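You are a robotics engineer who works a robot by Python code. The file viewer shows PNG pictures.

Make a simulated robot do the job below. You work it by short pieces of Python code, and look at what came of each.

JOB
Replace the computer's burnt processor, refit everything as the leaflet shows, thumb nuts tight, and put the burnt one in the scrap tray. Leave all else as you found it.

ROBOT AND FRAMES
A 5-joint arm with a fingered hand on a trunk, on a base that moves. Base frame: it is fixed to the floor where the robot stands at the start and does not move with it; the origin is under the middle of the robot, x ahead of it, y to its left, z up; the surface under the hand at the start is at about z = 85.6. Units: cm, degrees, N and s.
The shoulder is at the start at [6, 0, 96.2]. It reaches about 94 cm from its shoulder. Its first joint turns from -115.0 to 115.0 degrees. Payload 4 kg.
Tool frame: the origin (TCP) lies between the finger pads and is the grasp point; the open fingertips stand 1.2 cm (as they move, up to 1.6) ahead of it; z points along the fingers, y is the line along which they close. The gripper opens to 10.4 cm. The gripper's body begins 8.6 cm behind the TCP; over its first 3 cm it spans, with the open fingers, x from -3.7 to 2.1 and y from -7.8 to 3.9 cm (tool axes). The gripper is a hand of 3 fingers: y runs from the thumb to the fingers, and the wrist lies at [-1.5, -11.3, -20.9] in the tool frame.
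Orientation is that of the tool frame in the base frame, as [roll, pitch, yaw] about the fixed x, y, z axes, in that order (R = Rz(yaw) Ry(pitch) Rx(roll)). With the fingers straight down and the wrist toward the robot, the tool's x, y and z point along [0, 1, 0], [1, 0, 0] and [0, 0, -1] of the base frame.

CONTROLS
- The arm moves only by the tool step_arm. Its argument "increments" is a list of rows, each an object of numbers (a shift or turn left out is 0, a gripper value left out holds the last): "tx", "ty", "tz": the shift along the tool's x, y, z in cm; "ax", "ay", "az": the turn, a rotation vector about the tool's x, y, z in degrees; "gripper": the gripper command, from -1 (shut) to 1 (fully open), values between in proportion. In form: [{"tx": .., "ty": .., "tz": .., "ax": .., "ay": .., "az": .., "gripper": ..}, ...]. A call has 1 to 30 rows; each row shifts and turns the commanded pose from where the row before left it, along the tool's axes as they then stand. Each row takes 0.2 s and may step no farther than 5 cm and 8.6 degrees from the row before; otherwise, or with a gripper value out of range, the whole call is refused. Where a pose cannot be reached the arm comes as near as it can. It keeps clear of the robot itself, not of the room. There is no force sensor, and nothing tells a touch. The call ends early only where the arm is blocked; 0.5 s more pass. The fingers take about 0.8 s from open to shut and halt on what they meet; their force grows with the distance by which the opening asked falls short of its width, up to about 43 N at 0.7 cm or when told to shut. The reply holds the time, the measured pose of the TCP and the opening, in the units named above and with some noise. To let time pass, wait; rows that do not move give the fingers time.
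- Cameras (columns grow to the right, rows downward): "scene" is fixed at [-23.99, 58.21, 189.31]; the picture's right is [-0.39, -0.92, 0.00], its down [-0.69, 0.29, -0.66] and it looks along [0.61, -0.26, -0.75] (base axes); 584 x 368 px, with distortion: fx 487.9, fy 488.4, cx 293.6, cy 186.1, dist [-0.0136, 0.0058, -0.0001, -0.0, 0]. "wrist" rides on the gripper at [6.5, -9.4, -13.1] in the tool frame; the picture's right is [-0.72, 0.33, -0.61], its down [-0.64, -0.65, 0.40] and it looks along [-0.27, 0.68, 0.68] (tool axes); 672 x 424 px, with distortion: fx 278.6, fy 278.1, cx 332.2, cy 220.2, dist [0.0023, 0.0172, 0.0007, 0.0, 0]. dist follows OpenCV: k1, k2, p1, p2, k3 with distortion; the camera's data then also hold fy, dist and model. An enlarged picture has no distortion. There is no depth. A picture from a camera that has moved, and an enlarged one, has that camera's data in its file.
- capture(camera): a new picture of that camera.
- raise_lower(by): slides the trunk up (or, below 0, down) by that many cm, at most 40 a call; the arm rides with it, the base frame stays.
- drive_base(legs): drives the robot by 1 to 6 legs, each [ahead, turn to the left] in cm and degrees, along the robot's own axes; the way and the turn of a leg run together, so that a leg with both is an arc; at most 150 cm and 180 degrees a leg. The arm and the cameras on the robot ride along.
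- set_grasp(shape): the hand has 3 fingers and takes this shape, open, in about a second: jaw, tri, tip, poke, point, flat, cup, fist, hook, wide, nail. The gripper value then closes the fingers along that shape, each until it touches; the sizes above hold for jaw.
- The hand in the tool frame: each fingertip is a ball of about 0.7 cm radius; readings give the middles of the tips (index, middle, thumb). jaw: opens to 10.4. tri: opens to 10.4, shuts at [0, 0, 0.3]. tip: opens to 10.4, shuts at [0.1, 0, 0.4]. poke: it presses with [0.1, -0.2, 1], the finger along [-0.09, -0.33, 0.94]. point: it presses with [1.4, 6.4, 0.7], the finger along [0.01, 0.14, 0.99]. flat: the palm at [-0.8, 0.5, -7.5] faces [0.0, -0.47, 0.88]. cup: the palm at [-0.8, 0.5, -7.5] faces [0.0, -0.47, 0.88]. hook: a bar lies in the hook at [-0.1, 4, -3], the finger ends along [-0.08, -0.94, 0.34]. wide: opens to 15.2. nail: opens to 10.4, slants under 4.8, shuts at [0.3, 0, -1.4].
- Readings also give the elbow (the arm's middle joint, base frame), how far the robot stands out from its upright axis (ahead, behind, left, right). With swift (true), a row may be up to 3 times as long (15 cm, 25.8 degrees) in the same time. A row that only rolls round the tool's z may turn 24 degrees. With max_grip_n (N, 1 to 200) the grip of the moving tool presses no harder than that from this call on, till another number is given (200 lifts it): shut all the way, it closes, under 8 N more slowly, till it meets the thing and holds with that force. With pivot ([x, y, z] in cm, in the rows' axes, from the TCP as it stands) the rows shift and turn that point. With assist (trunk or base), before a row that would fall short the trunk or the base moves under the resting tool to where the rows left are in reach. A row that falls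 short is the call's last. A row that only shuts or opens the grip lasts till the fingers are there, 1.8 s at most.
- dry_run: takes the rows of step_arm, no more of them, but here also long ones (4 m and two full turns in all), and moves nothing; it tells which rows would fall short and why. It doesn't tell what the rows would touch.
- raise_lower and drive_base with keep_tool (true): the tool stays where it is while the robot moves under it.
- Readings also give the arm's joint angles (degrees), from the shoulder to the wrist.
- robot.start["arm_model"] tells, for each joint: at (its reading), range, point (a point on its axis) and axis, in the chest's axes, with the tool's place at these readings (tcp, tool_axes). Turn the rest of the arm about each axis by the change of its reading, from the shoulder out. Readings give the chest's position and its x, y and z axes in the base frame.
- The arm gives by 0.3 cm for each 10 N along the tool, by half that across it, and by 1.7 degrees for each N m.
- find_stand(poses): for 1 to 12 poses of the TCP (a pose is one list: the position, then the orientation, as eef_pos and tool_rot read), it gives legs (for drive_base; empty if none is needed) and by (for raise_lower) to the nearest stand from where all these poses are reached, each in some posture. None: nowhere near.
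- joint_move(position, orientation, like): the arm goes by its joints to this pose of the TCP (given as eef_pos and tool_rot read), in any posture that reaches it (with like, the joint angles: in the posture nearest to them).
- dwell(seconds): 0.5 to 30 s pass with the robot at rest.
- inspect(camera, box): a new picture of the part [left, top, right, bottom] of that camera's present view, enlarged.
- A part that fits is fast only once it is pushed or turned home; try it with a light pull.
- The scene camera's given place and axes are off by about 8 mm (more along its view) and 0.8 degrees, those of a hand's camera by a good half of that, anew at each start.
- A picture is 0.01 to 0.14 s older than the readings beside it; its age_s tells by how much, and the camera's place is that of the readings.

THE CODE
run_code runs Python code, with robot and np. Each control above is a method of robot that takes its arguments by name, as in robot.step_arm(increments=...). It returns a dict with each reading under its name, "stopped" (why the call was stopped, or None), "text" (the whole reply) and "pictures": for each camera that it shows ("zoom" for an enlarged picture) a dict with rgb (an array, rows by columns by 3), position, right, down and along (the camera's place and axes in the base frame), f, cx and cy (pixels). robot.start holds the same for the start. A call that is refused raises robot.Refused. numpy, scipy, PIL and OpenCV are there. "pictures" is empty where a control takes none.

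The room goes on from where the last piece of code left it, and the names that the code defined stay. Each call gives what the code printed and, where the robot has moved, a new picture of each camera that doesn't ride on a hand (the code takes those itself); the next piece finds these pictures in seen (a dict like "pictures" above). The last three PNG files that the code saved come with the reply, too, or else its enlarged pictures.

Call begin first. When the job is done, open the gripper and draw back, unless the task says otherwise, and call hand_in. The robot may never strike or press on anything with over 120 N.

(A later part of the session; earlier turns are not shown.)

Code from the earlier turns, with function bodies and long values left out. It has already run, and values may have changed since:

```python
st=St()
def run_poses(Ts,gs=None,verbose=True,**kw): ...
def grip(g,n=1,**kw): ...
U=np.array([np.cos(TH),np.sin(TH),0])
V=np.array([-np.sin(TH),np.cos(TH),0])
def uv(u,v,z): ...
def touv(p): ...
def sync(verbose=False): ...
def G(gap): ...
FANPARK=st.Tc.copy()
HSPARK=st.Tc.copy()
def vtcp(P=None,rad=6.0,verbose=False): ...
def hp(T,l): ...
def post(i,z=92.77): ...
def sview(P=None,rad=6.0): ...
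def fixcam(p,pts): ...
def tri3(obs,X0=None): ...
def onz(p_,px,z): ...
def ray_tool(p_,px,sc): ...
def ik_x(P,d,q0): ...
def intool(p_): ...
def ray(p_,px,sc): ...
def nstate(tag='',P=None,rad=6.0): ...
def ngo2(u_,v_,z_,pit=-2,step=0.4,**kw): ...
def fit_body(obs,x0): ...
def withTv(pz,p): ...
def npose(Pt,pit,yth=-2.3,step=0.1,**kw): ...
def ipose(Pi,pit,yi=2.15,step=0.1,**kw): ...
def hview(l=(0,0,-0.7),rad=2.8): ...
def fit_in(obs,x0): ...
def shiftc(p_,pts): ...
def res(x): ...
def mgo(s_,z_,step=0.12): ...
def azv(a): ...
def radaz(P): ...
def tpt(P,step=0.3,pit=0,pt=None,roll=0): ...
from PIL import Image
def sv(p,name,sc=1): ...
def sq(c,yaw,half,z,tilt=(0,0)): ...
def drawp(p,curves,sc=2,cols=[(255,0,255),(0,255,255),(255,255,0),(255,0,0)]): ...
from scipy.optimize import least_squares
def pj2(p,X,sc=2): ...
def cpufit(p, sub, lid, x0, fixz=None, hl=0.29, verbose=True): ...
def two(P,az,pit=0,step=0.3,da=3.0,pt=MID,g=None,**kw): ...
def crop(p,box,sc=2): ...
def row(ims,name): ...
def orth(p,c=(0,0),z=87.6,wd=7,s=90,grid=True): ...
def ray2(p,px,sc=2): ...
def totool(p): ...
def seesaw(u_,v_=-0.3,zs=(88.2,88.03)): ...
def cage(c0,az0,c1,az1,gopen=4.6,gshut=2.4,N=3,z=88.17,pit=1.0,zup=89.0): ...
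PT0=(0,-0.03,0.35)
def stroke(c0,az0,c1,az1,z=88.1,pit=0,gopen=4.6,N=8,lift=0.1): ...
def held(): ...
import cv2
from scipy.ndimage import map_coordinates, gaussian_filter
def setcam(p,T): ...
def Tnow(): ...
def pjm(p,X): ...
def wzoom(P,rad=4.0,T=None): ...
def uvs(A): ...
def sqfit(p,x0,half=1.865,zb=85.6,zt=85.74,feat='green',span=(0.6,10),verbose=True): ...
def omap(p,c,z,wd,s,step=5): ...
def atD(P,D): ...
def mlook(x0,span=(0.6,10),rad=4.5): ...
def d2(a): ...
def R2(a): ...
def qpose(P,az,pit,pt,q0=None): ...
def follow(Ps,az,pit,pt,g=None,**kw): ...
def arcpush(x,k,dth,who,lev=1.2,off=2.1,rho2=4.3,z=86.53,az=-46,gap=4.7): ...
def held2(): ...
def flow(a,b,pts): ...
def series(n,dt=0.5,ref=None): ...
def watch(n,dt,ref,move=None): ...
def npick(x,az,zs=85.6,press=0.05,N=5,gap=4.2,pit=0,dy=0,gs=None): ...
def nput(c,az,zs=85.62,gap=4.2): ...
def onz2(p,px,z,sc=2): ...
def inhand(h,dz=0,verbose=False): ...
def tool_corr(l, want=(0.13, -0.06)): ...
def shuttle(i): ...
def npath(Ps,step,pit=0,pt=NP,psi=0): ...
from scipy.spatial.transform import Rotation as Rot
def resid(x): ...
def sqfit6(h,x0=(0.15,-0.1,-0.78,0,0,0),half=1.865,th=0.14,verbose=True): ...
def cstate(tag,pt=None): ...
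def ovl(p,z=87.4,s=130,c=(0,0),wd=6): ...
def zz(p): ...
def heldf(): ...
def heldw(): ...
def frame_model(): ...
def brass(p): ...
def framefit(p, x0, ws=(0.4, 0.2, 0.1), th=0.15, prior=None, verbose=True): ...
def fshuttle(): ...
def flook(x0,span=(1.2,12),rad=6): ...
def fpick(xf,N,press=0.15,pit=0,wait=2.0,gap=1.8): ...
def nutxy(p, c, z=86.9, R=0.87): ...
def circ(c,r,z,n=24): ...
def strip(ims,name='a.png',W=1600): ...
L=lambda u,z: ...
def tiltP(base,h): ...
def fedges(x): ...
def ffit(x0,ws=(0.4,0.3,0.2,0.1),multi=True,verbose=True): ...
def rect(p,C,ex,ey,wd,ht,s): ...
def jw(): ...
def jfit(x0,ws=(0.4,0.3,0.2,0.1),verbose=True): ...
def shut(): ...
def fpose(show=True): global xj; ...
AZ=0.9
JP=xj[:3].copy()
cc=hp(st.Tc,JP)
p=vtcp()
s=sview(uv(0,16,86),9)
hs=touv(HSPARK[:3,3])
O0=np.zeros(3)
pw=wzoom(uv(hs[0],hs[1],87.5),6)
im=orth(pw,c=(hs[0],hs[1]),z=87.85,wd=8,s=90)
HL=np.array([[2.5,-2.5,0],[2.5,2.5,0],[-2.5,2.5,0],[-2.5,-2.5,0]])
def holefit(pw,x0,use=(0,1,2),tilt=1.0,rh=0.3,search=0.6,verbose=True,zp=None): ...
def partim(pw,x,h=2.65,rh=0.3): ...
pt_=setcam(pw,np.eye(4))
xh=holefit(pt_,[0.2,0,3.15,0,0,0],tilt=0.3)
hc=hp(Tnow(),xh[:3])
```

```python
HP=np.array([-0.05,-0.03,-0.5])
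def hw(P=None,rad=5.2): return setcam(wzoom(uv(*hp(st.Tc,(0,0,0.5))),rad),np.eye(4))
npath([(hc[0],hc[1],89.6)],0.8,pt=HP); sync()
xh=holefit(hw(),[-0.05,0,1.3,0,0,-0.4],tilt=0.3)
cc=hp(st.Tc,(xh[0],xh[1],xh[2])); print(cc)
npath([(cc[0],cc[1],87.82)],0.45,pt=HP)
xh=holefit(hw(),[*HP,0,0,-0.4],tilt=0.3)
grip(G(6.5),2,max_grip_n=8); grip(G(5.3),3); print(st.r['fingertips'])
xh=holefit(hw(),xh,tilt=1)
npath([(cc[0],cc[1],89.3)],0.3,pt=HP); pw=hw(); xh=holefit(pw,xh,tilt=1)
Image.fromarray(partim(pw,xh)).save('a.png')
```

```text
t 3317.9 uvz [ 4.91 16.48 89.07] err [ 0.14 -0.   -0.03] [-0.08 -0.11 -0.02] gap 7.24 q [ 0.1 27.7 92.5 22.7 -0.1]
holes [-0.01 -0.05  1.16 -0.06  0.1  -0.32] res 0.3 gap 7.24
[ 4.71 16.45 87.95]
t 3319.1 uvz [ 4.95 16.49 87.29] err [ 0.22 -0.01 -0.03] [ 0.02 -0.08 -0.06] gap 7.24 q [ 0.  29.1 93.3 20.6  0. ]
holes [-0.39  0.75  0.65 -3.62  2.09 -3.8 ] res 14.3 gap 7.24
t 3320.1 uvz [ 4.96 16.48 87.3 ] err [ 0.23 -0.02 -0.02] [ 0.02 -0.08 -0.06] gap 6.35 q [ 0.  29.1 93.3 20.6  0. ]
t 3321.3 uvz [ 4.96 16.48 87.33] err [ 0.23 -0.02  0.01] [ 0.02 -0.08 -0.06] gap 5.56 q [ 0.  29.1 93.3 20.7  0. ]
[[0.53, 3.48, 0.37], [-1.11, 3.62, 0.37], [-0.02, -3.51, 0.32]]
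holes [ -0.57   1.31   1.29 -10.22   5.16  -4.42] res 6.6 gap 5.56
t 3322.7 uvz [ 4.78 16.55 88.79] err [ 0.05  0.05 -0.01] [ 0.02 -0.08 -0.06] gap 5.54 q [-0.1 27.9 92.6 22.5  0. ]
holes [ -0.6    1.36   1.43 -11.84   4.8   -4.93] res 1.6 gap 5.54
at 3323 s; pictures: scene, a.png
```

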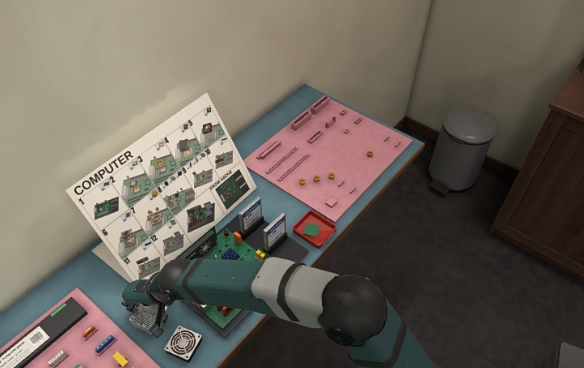

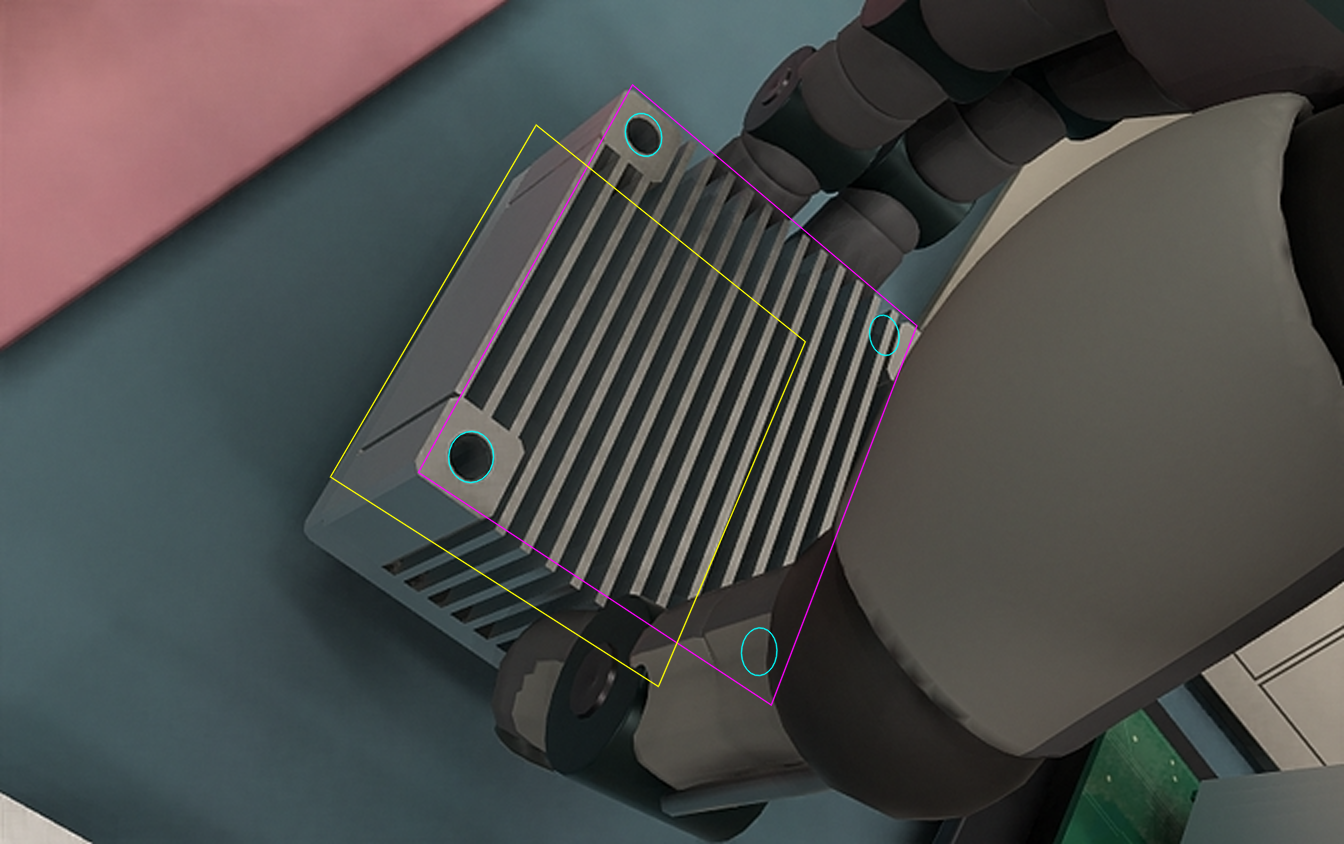

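```python
def seg(a,b,n): return np.linspace(a,b,n)
def mkedges(h):
    E=[]
    def add(a,b,n,w=1): 
        P=seg(np.array(a,float),np.array(b,float),n); t=(P[-1]-P[0]); t/=np.linalg.norm(t); E.extend((p,t,w) for p in P)
    add((3,-2.7,h),(3,2.6,h),14); add((2.7,-3,h),(0.3,-3,h),10)
    add((3,-2.8,0),(3,-2.1,0),3); add((3,2.1,0),(3,2.8,0),3); add((2.8,-3,0),(2.1,-3,0),3); add((2.8,3,0),(2.1,3,0),3)
    return E
def boxfit(pw,x0,E,use=(0,1),ws=(0.25,0.12,0.07),rh=0.27,tilt=3,verbose=True,prior=None):
    x=np.array(x0,float); g=gaussian_filter(pw['rgb'].astype(np.float32),(0.7,0.7,0))
    E=list(E); a=np.linspace(0,2*np.pi,12,endpoint=False)
    for i in use: E+=[(HL[i]+rh*np.array([np.cos(b),np.sin(b),0]),np.array([-np.sin(b),np.cos(b),0]),1) for b in a]
    P=np.array([e[0] for e in E]); Tg=np.array([e[1] for e in E])
    pr=lambda y,A:pjm(pw,y[:3]+A@Rot.from_rotvec(np.radians(y[3:])).as_matrix().T)
    for w in ws:
        c=pr(x,P); t=pr(x,P+0.02*Tg)-c; t/=np.linalg.norm(t,axis=1)[:,None]; n=np.c_[-t[:,1],t[:,0]]
        wp=w*pw['f']/np.linalg.norm(np.array(pw['position'])-x[:3]); os_=np.linspace(-wp,wp,31)
        S=c[None]+os_[:,None,None]*n[None]
        val=lambda S:np.stack([map_coordinates(g[...,k],[S[...,1],S[...,0]],order=1,mode='nearest') for k in range(3)],-1)
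        Gd=np.linalg.norm(val(S+n)-val(S-n),axis=-1)*np.exp(-0.5*(os_[:,None]/wp)**2)
        k=Gd.argmax(0); ok=(Gd.max(0)>3)&(k>0)&(k<30); Q=c+os_[k][:,None]*n
        def res(y):
            r=np.r_[((pr(y,P)-Q)*n).sum(1)[ok],(y[3:5]-np.array(x0)[3:5])/tilt]
            return r if prior is None else np.r_[r,(y-prior[0])/prior[1]]
        so=least_squares(res,x,loss='cauchy',f_scale=max(0.5,wp/5)); x=so.x
    if verbose: print('box',x.round(2),'n',ok.sum(),'/',len(P),'med',np.median(abs(so.fun)).round(2),'gap',st.r['finger_gap'])
    im=partim(pw,x,h=P[:,2].max(),rh=rh)
    for q_ in Q[ok]: cv2.circle(im,tuple(np.round((q_+0.5)*2-0.5).astype(int)),2,(255,0,0),-1)
    return x,im
EH=mkedges(2.65)+[(np.array([-2.0,y,0]),np.array([0,1.,0]),1) for y in (2.2,2.5,2.8)]
x0=holefit(pw,[-0.05,-0.2,-0.5,0,0,-0.4],use=(0,1),tilt=0.1)
xh,im=boxfit(pw,x0,EH); Image.fromarray(im).save('a.png')
```

```text
holes [-0.07 -0.   -0.42 -0.    0.   -0.36] res 0.0 gap 5.54
box [-0.03 -0.09 -0.55  0.86 -0.42 -0.2 ] n 63 / 63 med 0.21 gap 5.54
at 3323 s; pictures: a.png
```

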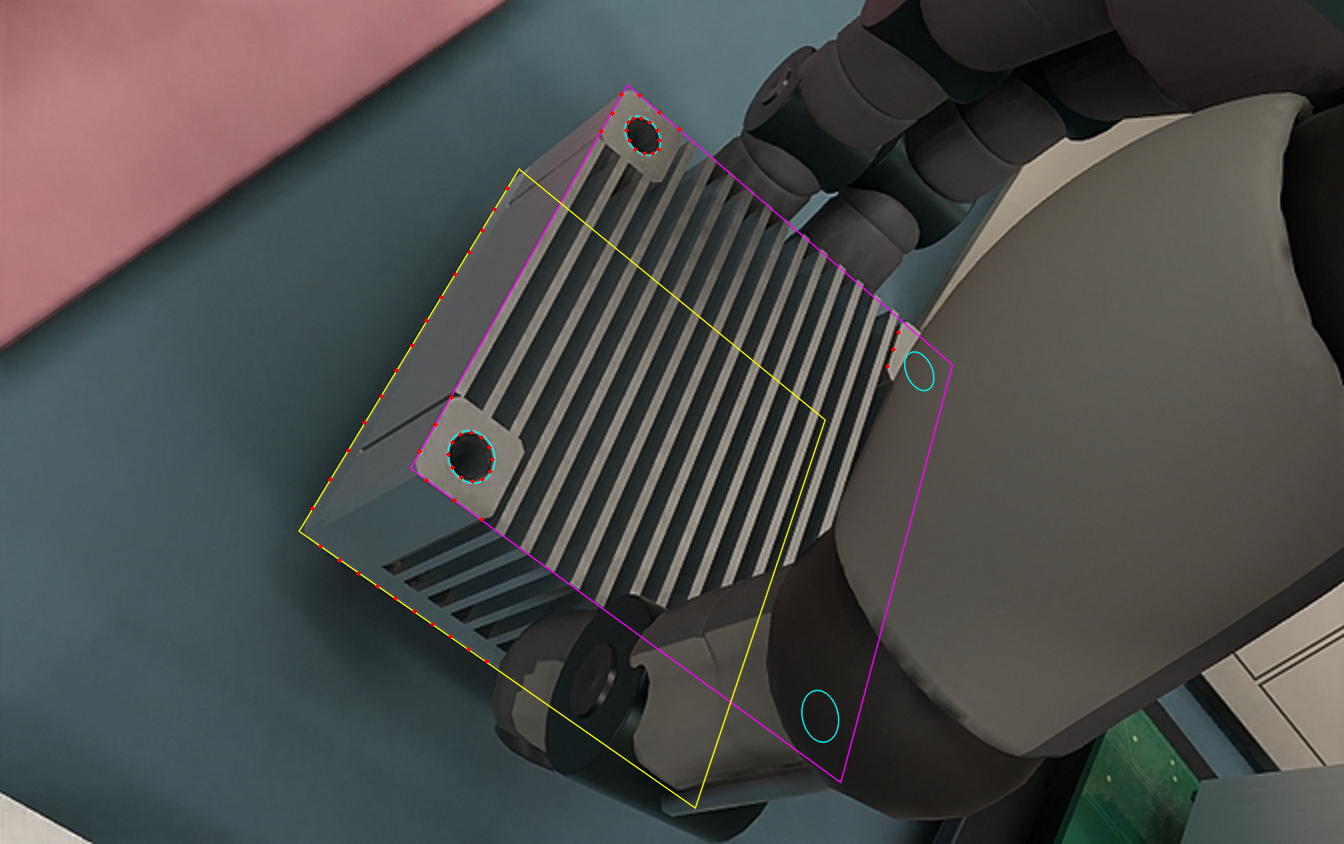

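```python
def bpose(E,h,show=True,rad=5.4):
    global xh
    p=vtcp(); Tv=p['Tv']
    pw=hw(rad=rad); xh,im=boxfit(pw,xh,E,verbose=False)
    Rl=Rot.from_rotvec(np.radians(xh[3:])).as_matrix(); R=Tv[:3,:3]@Rl; B=xh[:3]+Rl[:,2]*h; c=hp(Tv,B); y=R[:,1]; x_=R[:,0]
    yaw=np.degrees(np.arctan2(y@V,y@U))
    print('bottom',c.round(2),'yaw %.1f pitch %.1f roll %.1f'%(yaw,np.degrees(np.arcsin(y[2])),np.degrees(np.arcsin(x_[2]))),'inhand',xh.round(2),'gap',st.r['finger_gap'],'nlm',p['nlm'],'tcp v/c/r',touv(Tv[:3,3]).round(2),touv(st.Tc[:3,3]).round(2),touv(st.T[:3,3]).round(2))
    pv=setcam(pw,Tv)
    for i in range(4):
        for q_ in pjm(pv,np.array([post(i)])): cv2.drawMarker(im,tuple(np.round((q_+0.5)*2-0.5).astype(int)),(0,255,0),cv2.MARKER_CROSS,9,1)
    if show: Image.fromarray(im).save('a.png')
    return c,yaw,B,im
HB=np.array([-0.05,-0.13,2.1]); sync()
npath([(cc[0],cc[1],95.3),(0,3,95.3),(0,0,95.0)],1.8,pt=HB); sync()
npath([(0,0,93.35)],0.55,pit=0.5,pt=HB); sync()
c,yaw,HB,im=bpose(EH,2.65)
```

```text
t 3326.2 uvz [ 0.22  0.24 97.1 ] err [ 0.09  0.19 -0.  ] [0.2  0.04 0.02] gap 5.54 q [ 15.1  11.7 101.8  29.5   0.2]
t 3327.3 uvz [ 0.04 -0.01 95.48] err [-0.07 -0.06  0.03] [ 0.1  -0.06  0.12] gap 5.54 q [ 15.2  12.1 104.3  26.    0.2]
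bottom [-0.02 -0.02 93.37] yaw -0.1 pitch -0.3 roll -0.5 inhand [-0.04 -0.08 -0.53  0.83 -0.61 -0.25] gap 5.54 nlm 7 tcp v/c/r [ 0.08  0.04 95.49] [ 0.1   0.03 95.46] [ 0.04 -0.01 95.48]
at 3327 s; pictures: scene, a.png
```

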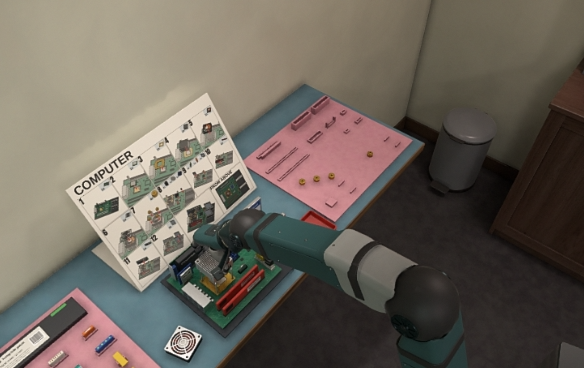

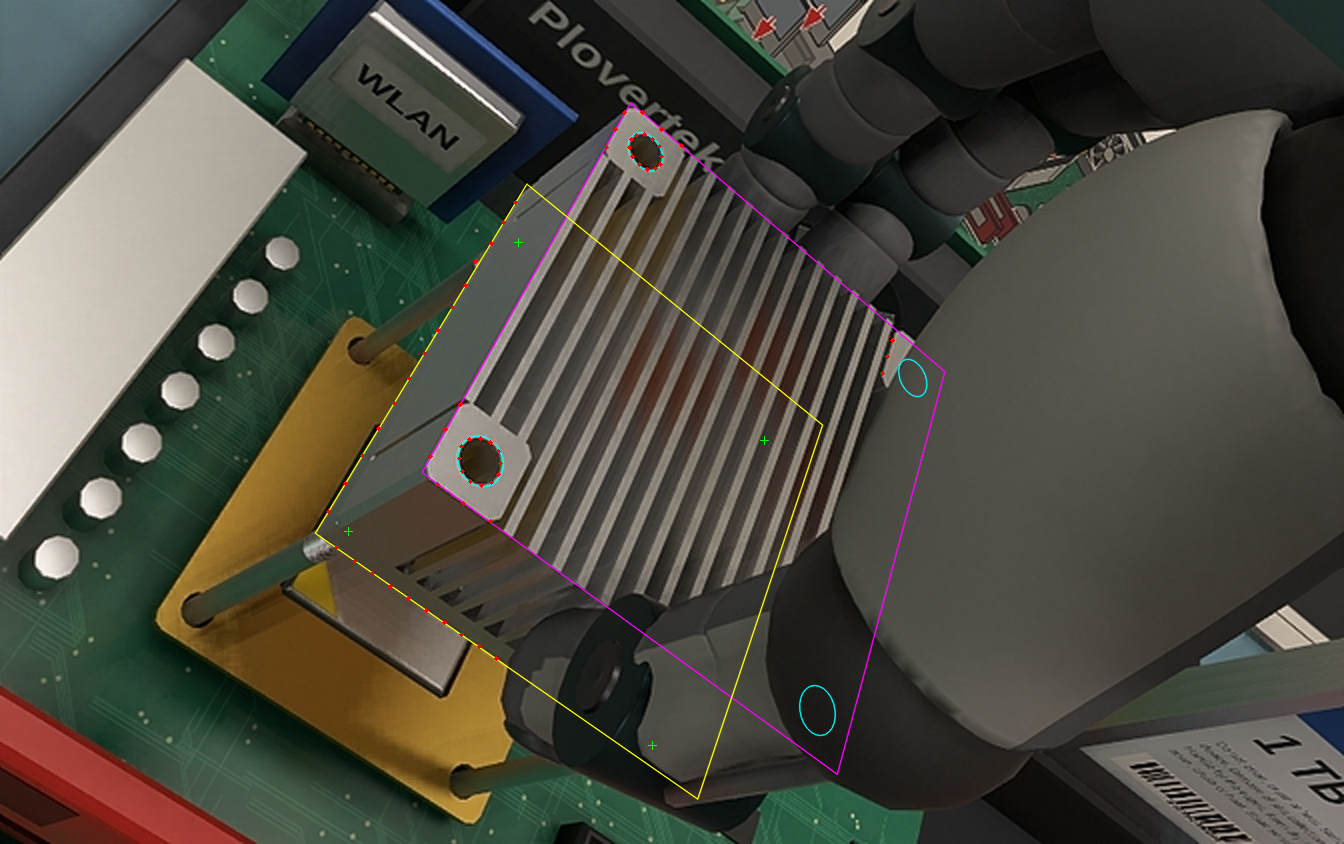

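```python
cc=hp(st.Tc,HB); tg=cc[:2]-0.6*c[:2]
npath([(*tg,92.45)],0.18,pit=0.6,pt=HB); sync()
c,yaw,HB2,im=bpose(EH,2.65)
```

```text
t 3328.6 uvz [ 0.11  0.02 94.64] err [ 0.01 -0.01  0.07] [0.1  0.04 0.12] gap 5.5 q [ 15.3  12.8 105.   24.6   0.1]
bottom [-0.04  0.   92.37] yaw -0.1 pitch -0.9 roll 1.1 inhand [-0.04 -0.13 -0.54  1.45  1.11 -0.24] gap 5.5 nlm 7 tcp v/c/r [ 0.14 -0.01 94.48] [ 0.09 -0.   94.6 ] [ 0.11  0.02 94.64]
at 3329 s; pictures: scene, a.png
```

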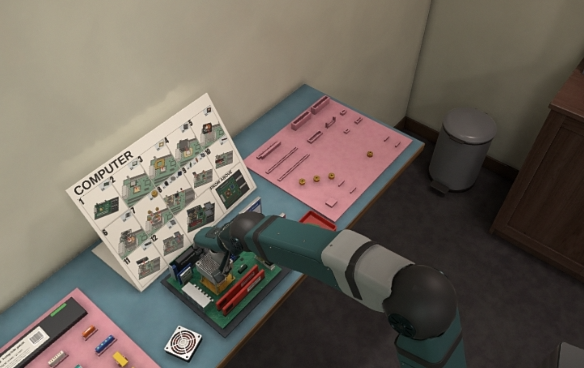

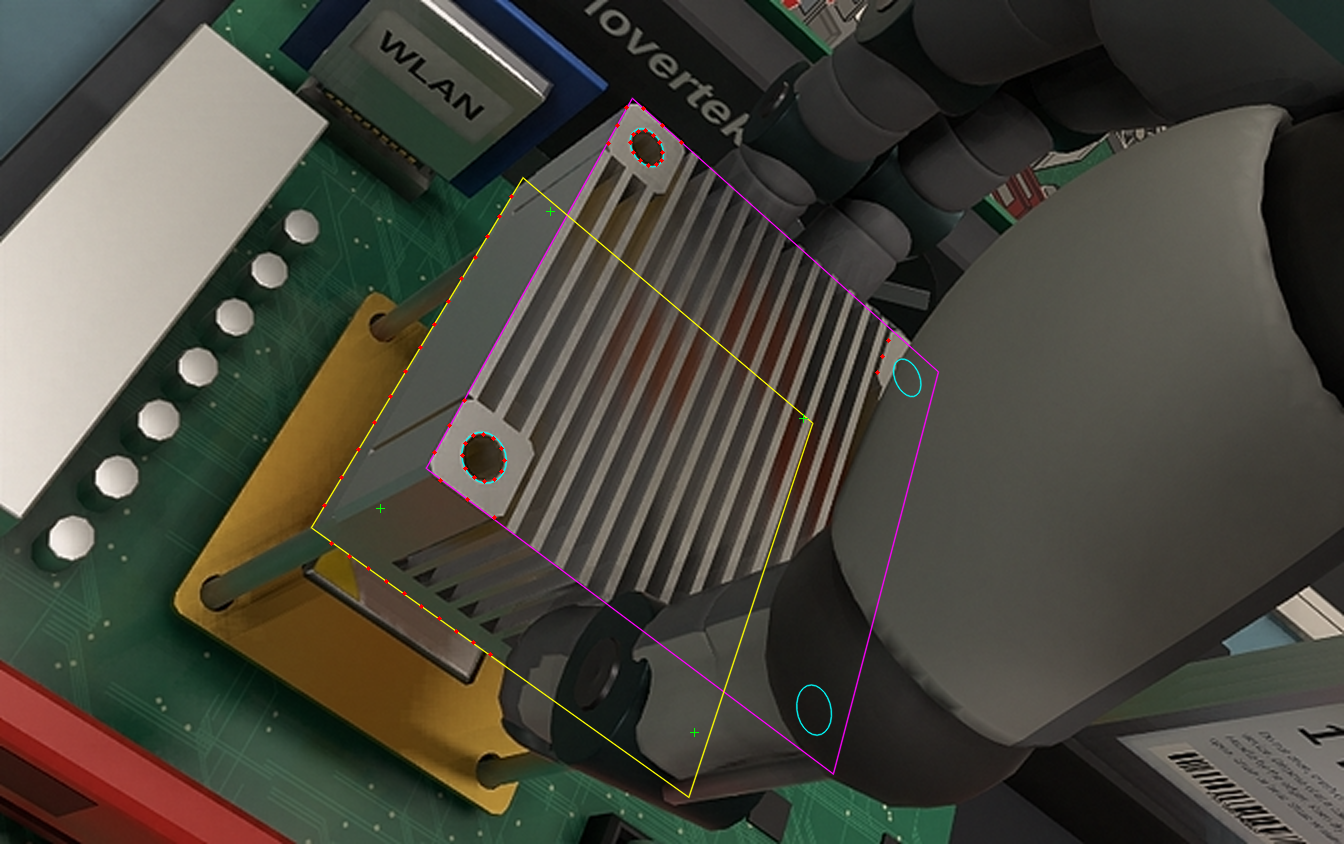

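```python
for z in (91.2,89.6,88.2):
    cc=hp(st.Tc,HB); tg=cc[:2]
    npath([(tg[0],tg[1],z)],0.35,pit=0.6,pt=HB); sync()
    c,yaw,HB2,im=bpose(EH,2.65)
    if abs(xh[2]+0.54)>0.25 or abs(xh[3])>4 or abs(xh[4])>4: break
```

```text
t 3329.9 uvz [ 0.14  0.01 93.71] err [0.05 0.01 0.39] [-0.   -0.16  0.07] gap 5.5 q [ 15.2  13.2 106.   22.9   0.2]
bottom [-0.58  0.03 92.36] yaw -0.9 pitch -3.6 roll -4.2 inhand [ 0.19 -0.5  -1.35  4.57 -4.32  0.41] gap 5.5 nlm 7 tcp v/c/r [ 0.11  0.03 93.66] [ 0.12  0.03 93.3 ] [ 0.14  0.01 93.71]
at 3330 s; pictures: scene, a.png
```

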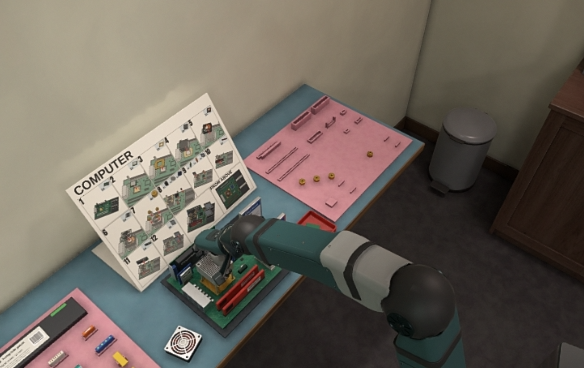

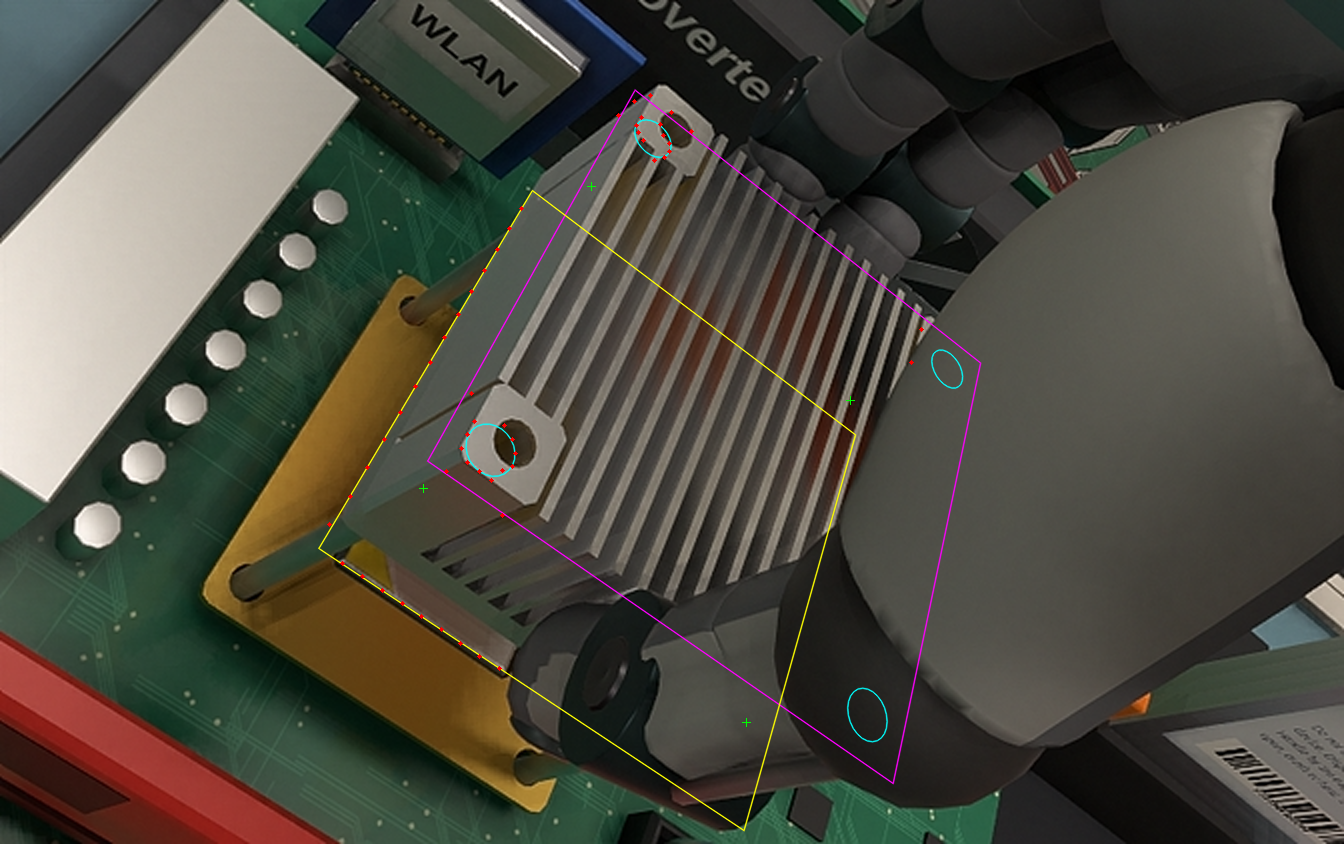

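```python
pw=hw(); x0=holefit(pw,[-0.04,-0.1,-1.1,0.8,0,-0.2],use=(0,1),tilt=0.1); xh=x0
c,yaw,HB2,im=bpose(EH,2.65); print(st.r['fingertips'])
s=sview(uv(0,0,92.5),5); sv(s,'b.png',2)
```

```text
holes [-0.13  0.03 -0.86  0.8   0.   -0.48] res 0.0 gap 5.5
bottom [-0.04 -0.01 92.  ] yaw -0.1 pitch -0.7 roll 0.8 inhand [-0.07 -0.11 -1.    1.72  0.68 -0.25] gap 5.5 nlm 7 tcp v/c/r [ 0.11  0.03 93.66] [ 0.12  0.03 93.3 ] [ 0.14  0.01 93.71]
[[0.53, 3.48, 0.37], [-1.15, 3.6, 0.4], [0.0, -3.5, 0.29]]
at 3330 s; pictures: a.png, b.png
```

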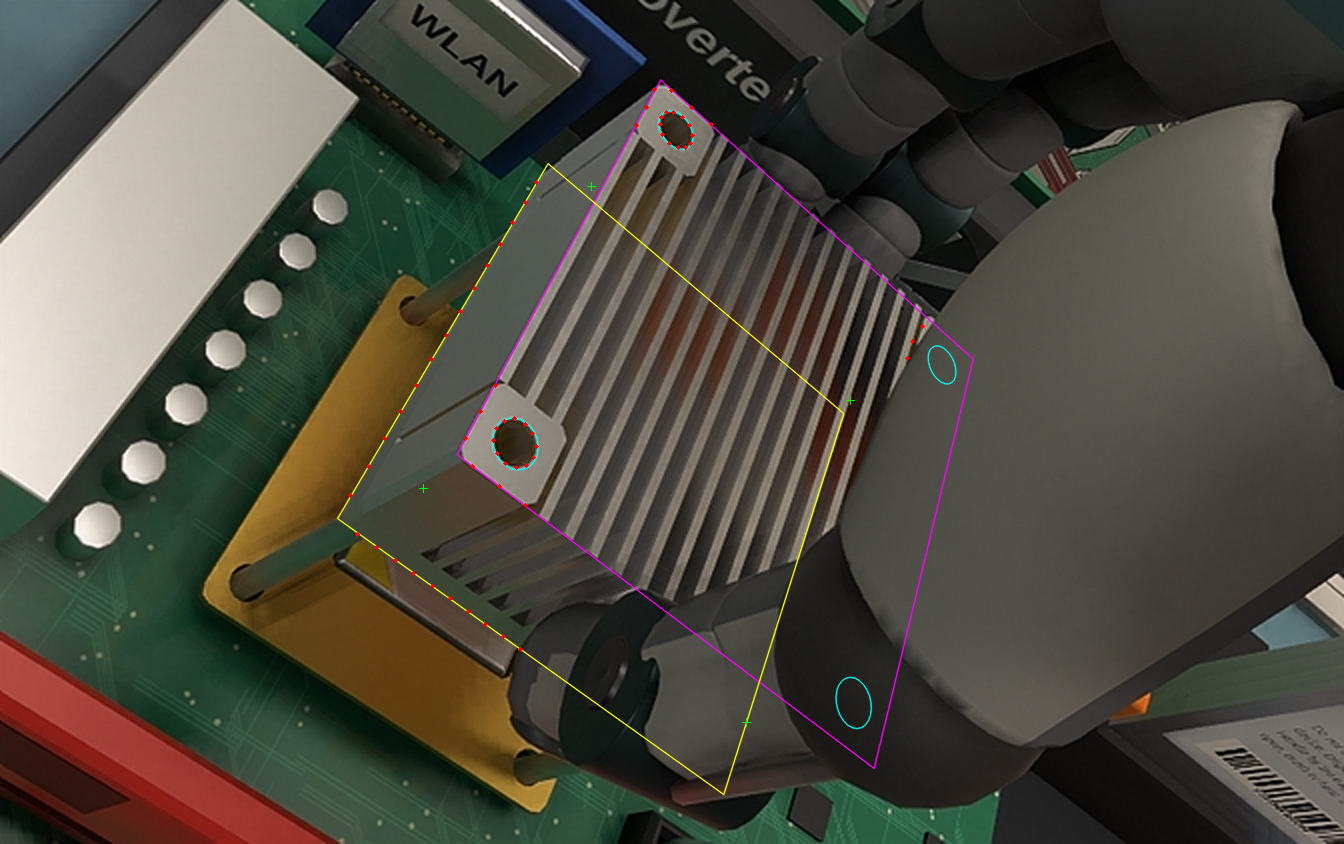

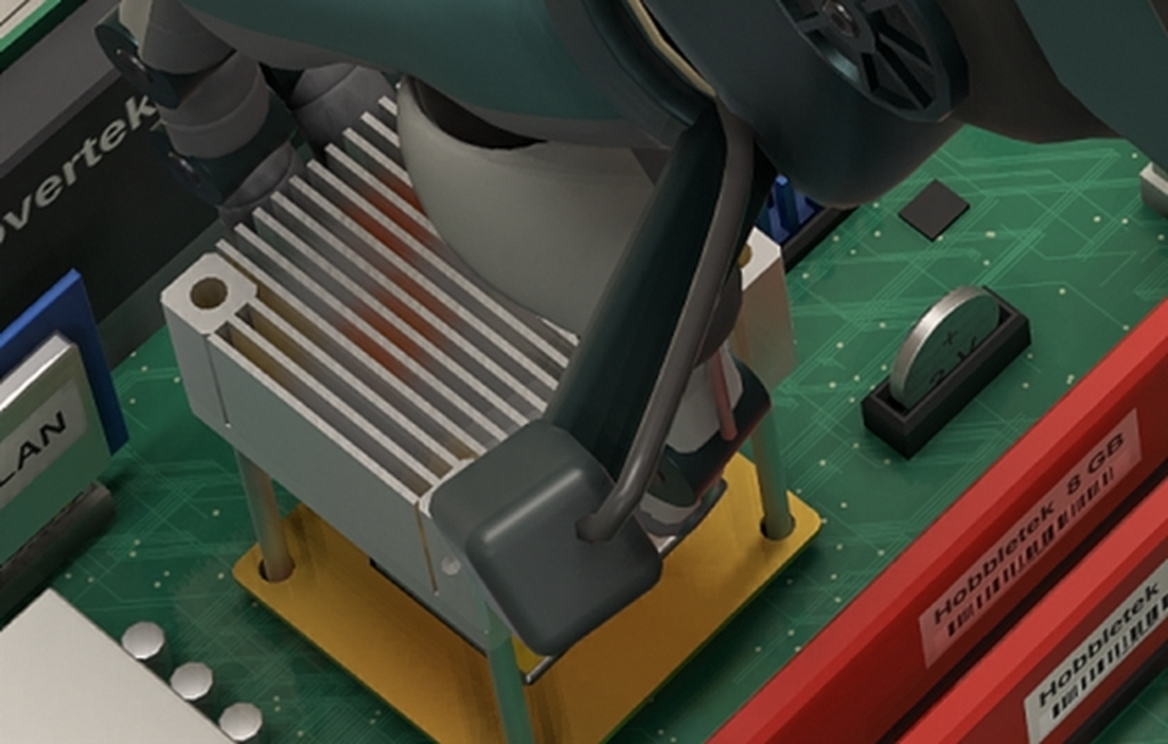

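```python
HB=HB2.copy(); cc=hp(st.Tc,HB); print(cc)
tg=cc[:2]+np.array([0.03,-0.02])
npath([(*cc[:2],92.25)],0.2,pit=1.2,pt=HB); sync()
c,yaw,HB,im=bpose(EH,2.65,show=False)
cc=hp(st.Tc,HB); tg=cc[:2]-c[:2]; print('tg',tg)
npath([(*tg,92.2),(*tg,91.75)],0.12,pit=1.2,pt=HB); sync()
c,yaw,HB2,im=bpose(EH,2.65)
```

```text
[-0.04 -0.   91.65]
t 3331.0 uvz [-0.06  0.15 93.93] err [-0.16  0.11  0.02] [-0.    0.34  0.03] gap 5.56 q [ 15.2  12.7 106.3  22.9   0.2]
bottom [-0.16  0.01 92.18] yaw -0.2 pitch -0.6 roll 0.6 inhand [-0.05 -0.1  -0.94  1.68  0.5  -0.18] gap 5.56 nlm 7 tcp v/c/r [-0.01  0.04 93.89] [ 0.1   0.04 93.89] [-0.06  0.15 93.93]
tg [ 0.12 -0.  ]
t 3332.4 uvz [ 0.21 -0.04 93.66] err [-0.05 -0.06  0.2 ] [ 0.1   0.14 -0.06] gap 5.49 q [ 15.3  13.3 106.   22.7   0.1]
bottom [-0.05 -0.02 92.02] yaw -0.1 pitch -1.0 roll 0.8 inhand [-0.03 -0.16 -1.    2.    0.69 -0.24] gap 5.49 nlm 8 tcp v/c/r [ 0.18 -0.02 93.67] [ 0.3  -0.01 93.48] [ 0.21 -0.04 93.66]
at 3332 s; pictures: scene, a.png
```

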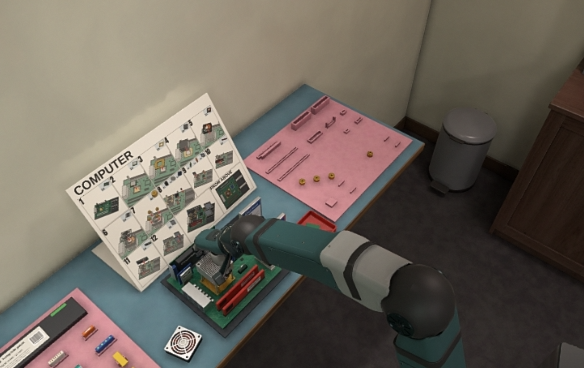

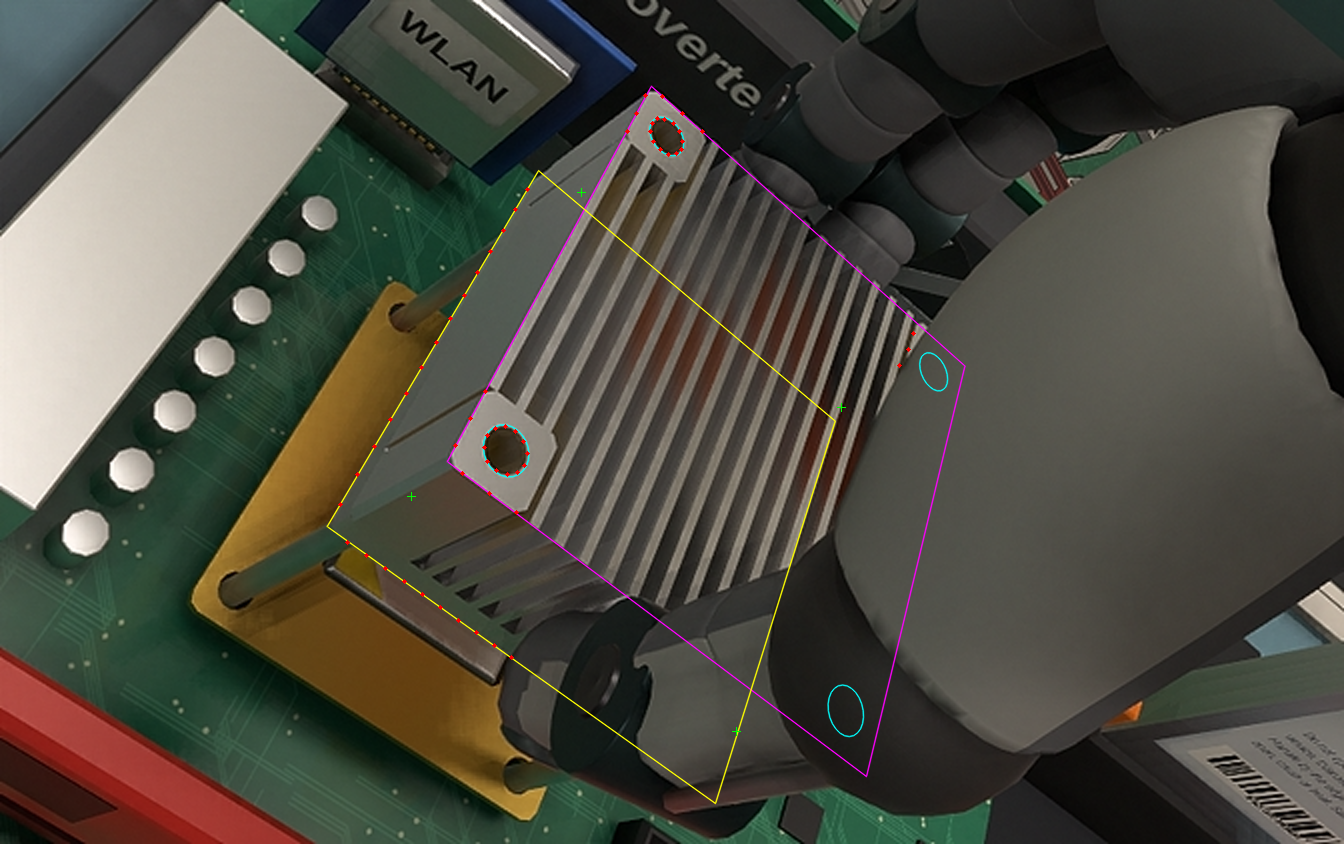

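```python
HB=HB2.copy(); cc=hp(st.Tc,HB); print(cc)
c0=np.array([0.03,0.0])
Ps=[(*c0,92.15)]+[(c0[0]+0.13*np.cos(a),c0[1]+0.13*np.sin(a),91.9) for a in np.radians(np.arange(0,360,45))]+[(*c0,91.85)]
npath(Ps,0.3,pit=1.2,pt=HB); sync()
c,yaw,HB2,im=bpose(EH,2.65)
```

```text
[ 0.08 -0.   91.82]
t 3334.8 uvz [ 0.15  0.05 93.59] err [-0.1   0.05  0.09] [0.2  0.24 0.07] gap 5.49 q [ 15.2  13.3 106.2  22.5   0.1]
bottom [-0.08  0.02 91.83] yaw -0.1 pitch -1.0 roll 1.7 inhand [-0.04 -0.14 -0.95  2.06  1.59 -0.26] gap 5.49 nlm 7 tcp v/c/r [ 0.13 -0.01 93.52] [ 0.22  0.01 93.51] [ 0.15  0.05 93.59]
at 3335 s; pictures: scene, a.png
```

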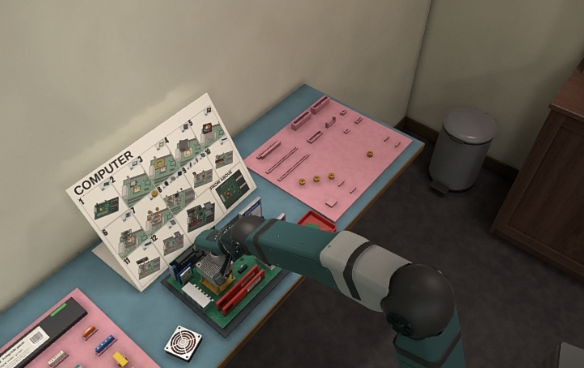

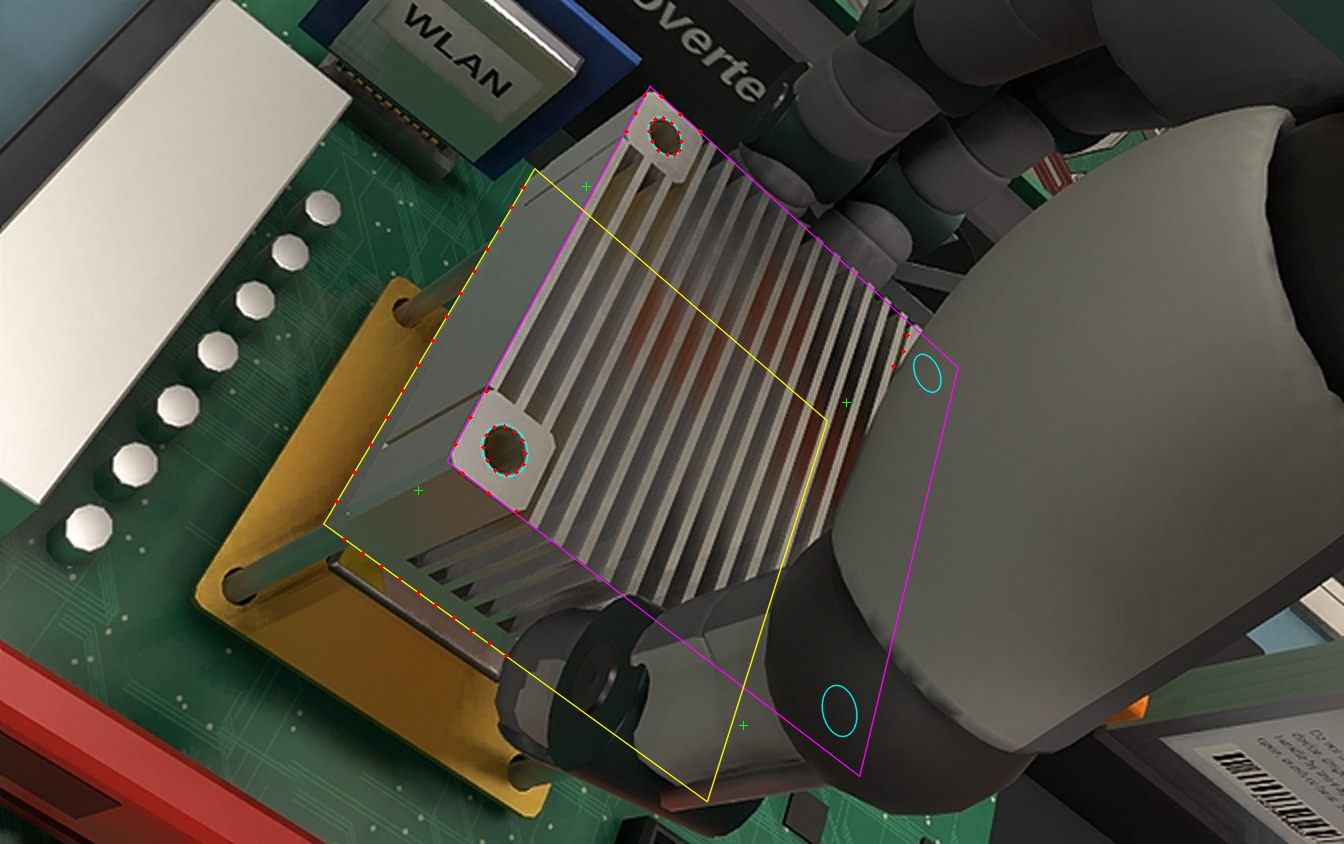

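```python
cc=hp(st.Tc,HB); npath([(*cc[:2],91.55)],0.1,pit=1.2,pt=HB); sync()
c,yaw,HB2,im=bpose(EH,2.65)
```

```text
t 3335.9 uvz [ 0.13 -0.04 93.42] err [-0.1  -0.05  0.22] [ 0.19  0.24 -0.06] gap 5.52 q [ 15.2  13.4 106.5  22.    0.1]
bottom [-0.49  0.13 91.93] yaw -0.8 pitch -3.1 roll 1.2 inhand [ 0.08 -0.46 -1.38  4.24  1.19  0.4 ] gap 5.52 nlm 7 tcp v/c/r [ 0.14 -0.   93.2 ] [ 0.24 -0.02 93.17] [ 0.13 -0.04 93.42]
at 3336 s; pictures: scene, a.png
```

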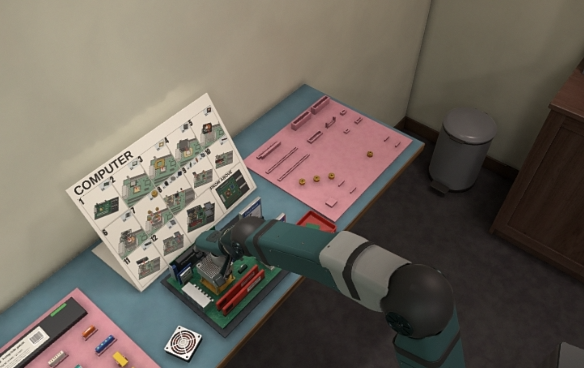

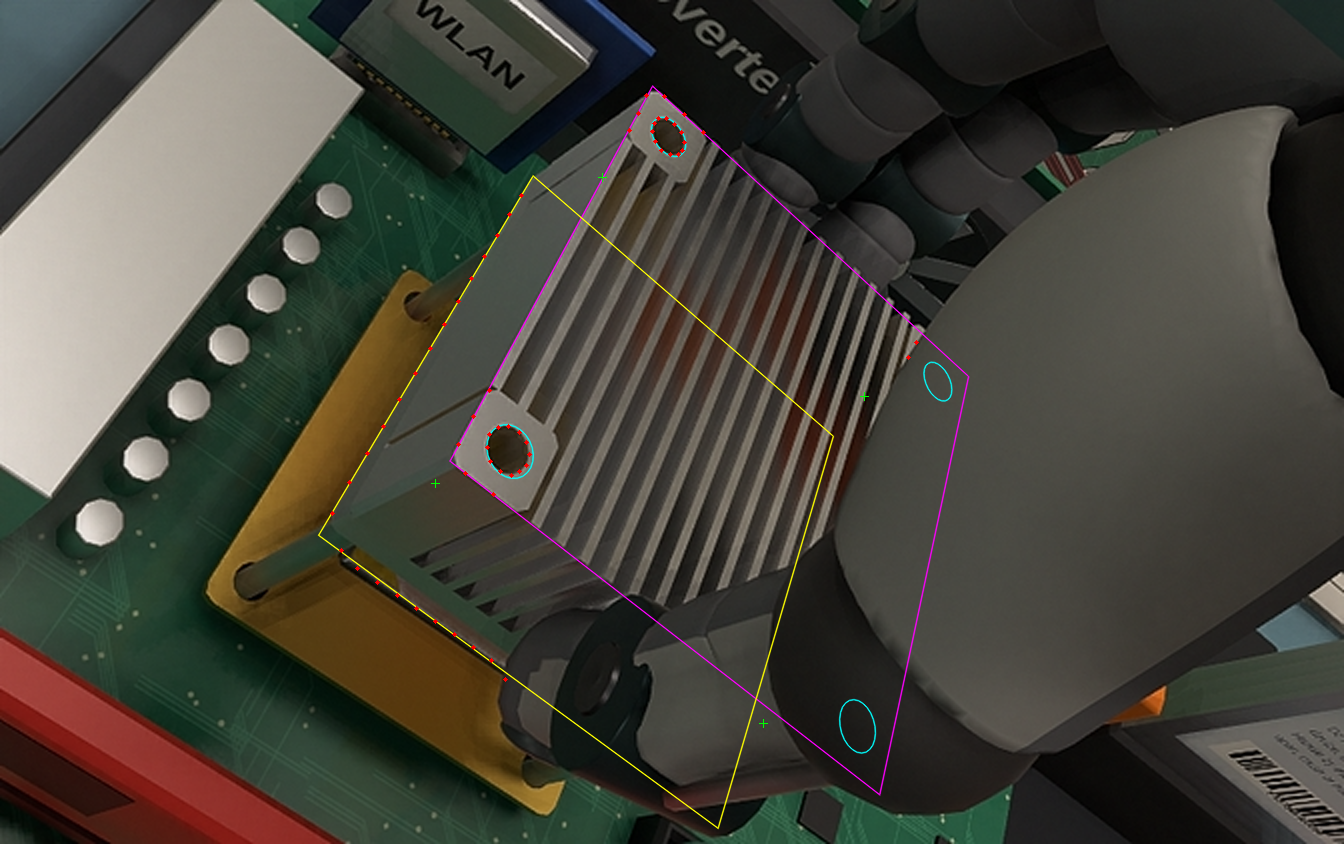

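```python
def hpose(h,show=True,rad=5.4,rh=0.27):
    global xh
    p=vtcp(); Tv=p['Tv']; pw=hw(rad=rad)
    xh=holefit(pw,[xh[0],xh[1],xh[2],*tl0,xh[5]],use=(0,1),tilt=0.05,verbose=False,rh=rh)
    c=hp(Tv,xh[:3])
    print('top',c.round(2),'bottom z %.2f'%(c[2]-h),'inhand',xh.round(2),'gap',st.r['finger_gap'],'nlm',p['nlm'],'tcp v/c/r',touv(Tv[:3,3]).round(2),touv(st.Tc[:3,3]).round(2),touv(st.T[:3,3]).round(2))
    if show: Image.fromarray(partim(pw,xh,h,rh)).save('a.png')
    return c,touv(Tv[:3,3])-touv(st.Tc[:3,3])
tl0=(1.8,0.8); xh=np.array([-0.04,-0.14,-0.95,2,1,-0.26])
c,e=hpose(2.65); z0=xh[2]
for z in (91.0,90.2,89.2,88.3):
    cc=hp(st.Tc,HB); npath([(cc[0]-0.02,cc[1],z)],0.25,pit=1.2,pt=HB); sync()
    c,e=hpose(2.65)
    if abs(xh[2]-z0)>0.2 or e[2]>0.2: break
```

```text
top [-0.   -0.06 94.15] bottom z 91.50 inhand [-0.06 -0.12 -0.95  1.8   0.8  -0.19] gap 5.52 nlm 7 tcp v/c/r [ 0.14 -0.   93.2 ] [ 0.24 -0.02 93.17] [ 0.13 -0.04 93.42]
t 3336.9 uvz [ 0.15 -0.05 92.62] err [-0.07 -0.03 -0.03] [ 0.2   0.24 -0.02] gap 5.52 q [ 15.3  13.8 107.   21.2   0.1]
top [ 0.01 -0.08 93.6 ] bottom z 90.95 inhand [-0.05 -0.11 -0.95  1.8   0.8  -0.18] gap 5.52 nlm 7 tcp v/c/r [ 0.13 -0.02 92.65] [ 0.22  0.   92.68] [ 0.15 -0.05 92.62]
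t 3338.1 uvz [-0.02 -0.06 91.86] err [-0.22 -0.06  0.01] [ 0.    0.14 -0.04] gap 5.52 q [ 15.3  14.3 107.8  19.8   0.1]
top [-0.04 -0.04 92.73] bottom z 90.08 inhand [ 0.01 -0.1  -0.91  1.8   0.8  -0.25] gap 5.52 nlm 7 tcp v/c/r [ 0.08 -0.05 91.82] [ 0.23 -0.01 91.84] [-0.02 -0.06 91.86]
t 3339.2 uvz [ 0.16 -0.02 90.85] err [-0.06 -0.01 -0.  ] [ 0.11  0.24 -0.01] gap 5.48 q [ 15.3  15.1 108.6  18.3   0.1]
top [-0.09 -0.01 91.77] bottom z 89.12 inhand [ 0.01 -0.13 -0.97  1.8   0.8  -0.17] gap 5.48 nlm 7 tcp v/c/r [ 0.06 -0.02 90.81] [ 0.18 -0.03 90.8 ] [ 0.16 -0.02 90.85]
t 3340.4 uvz [ 0.1   0.02 89.98] err [-0.06  0.05  0.03] [0.11 0.24 0.  ] gap 5.48 q [ 15.3  15.8 109.1  17.    0.1]
top [-0.04 -0.03 90.84] bottom z 88.19 inhand [-0.01 -0.11 -0.95  1.8   0.8  -0.28] gap 5.48 nlm 7 tcp v/c/r [ 0.1  -0.01 89.88] [ 0.15 -0.03 89.96] [ 0.1   0.02 89.98]
at 3340 s; pictures: scene, a.png
```

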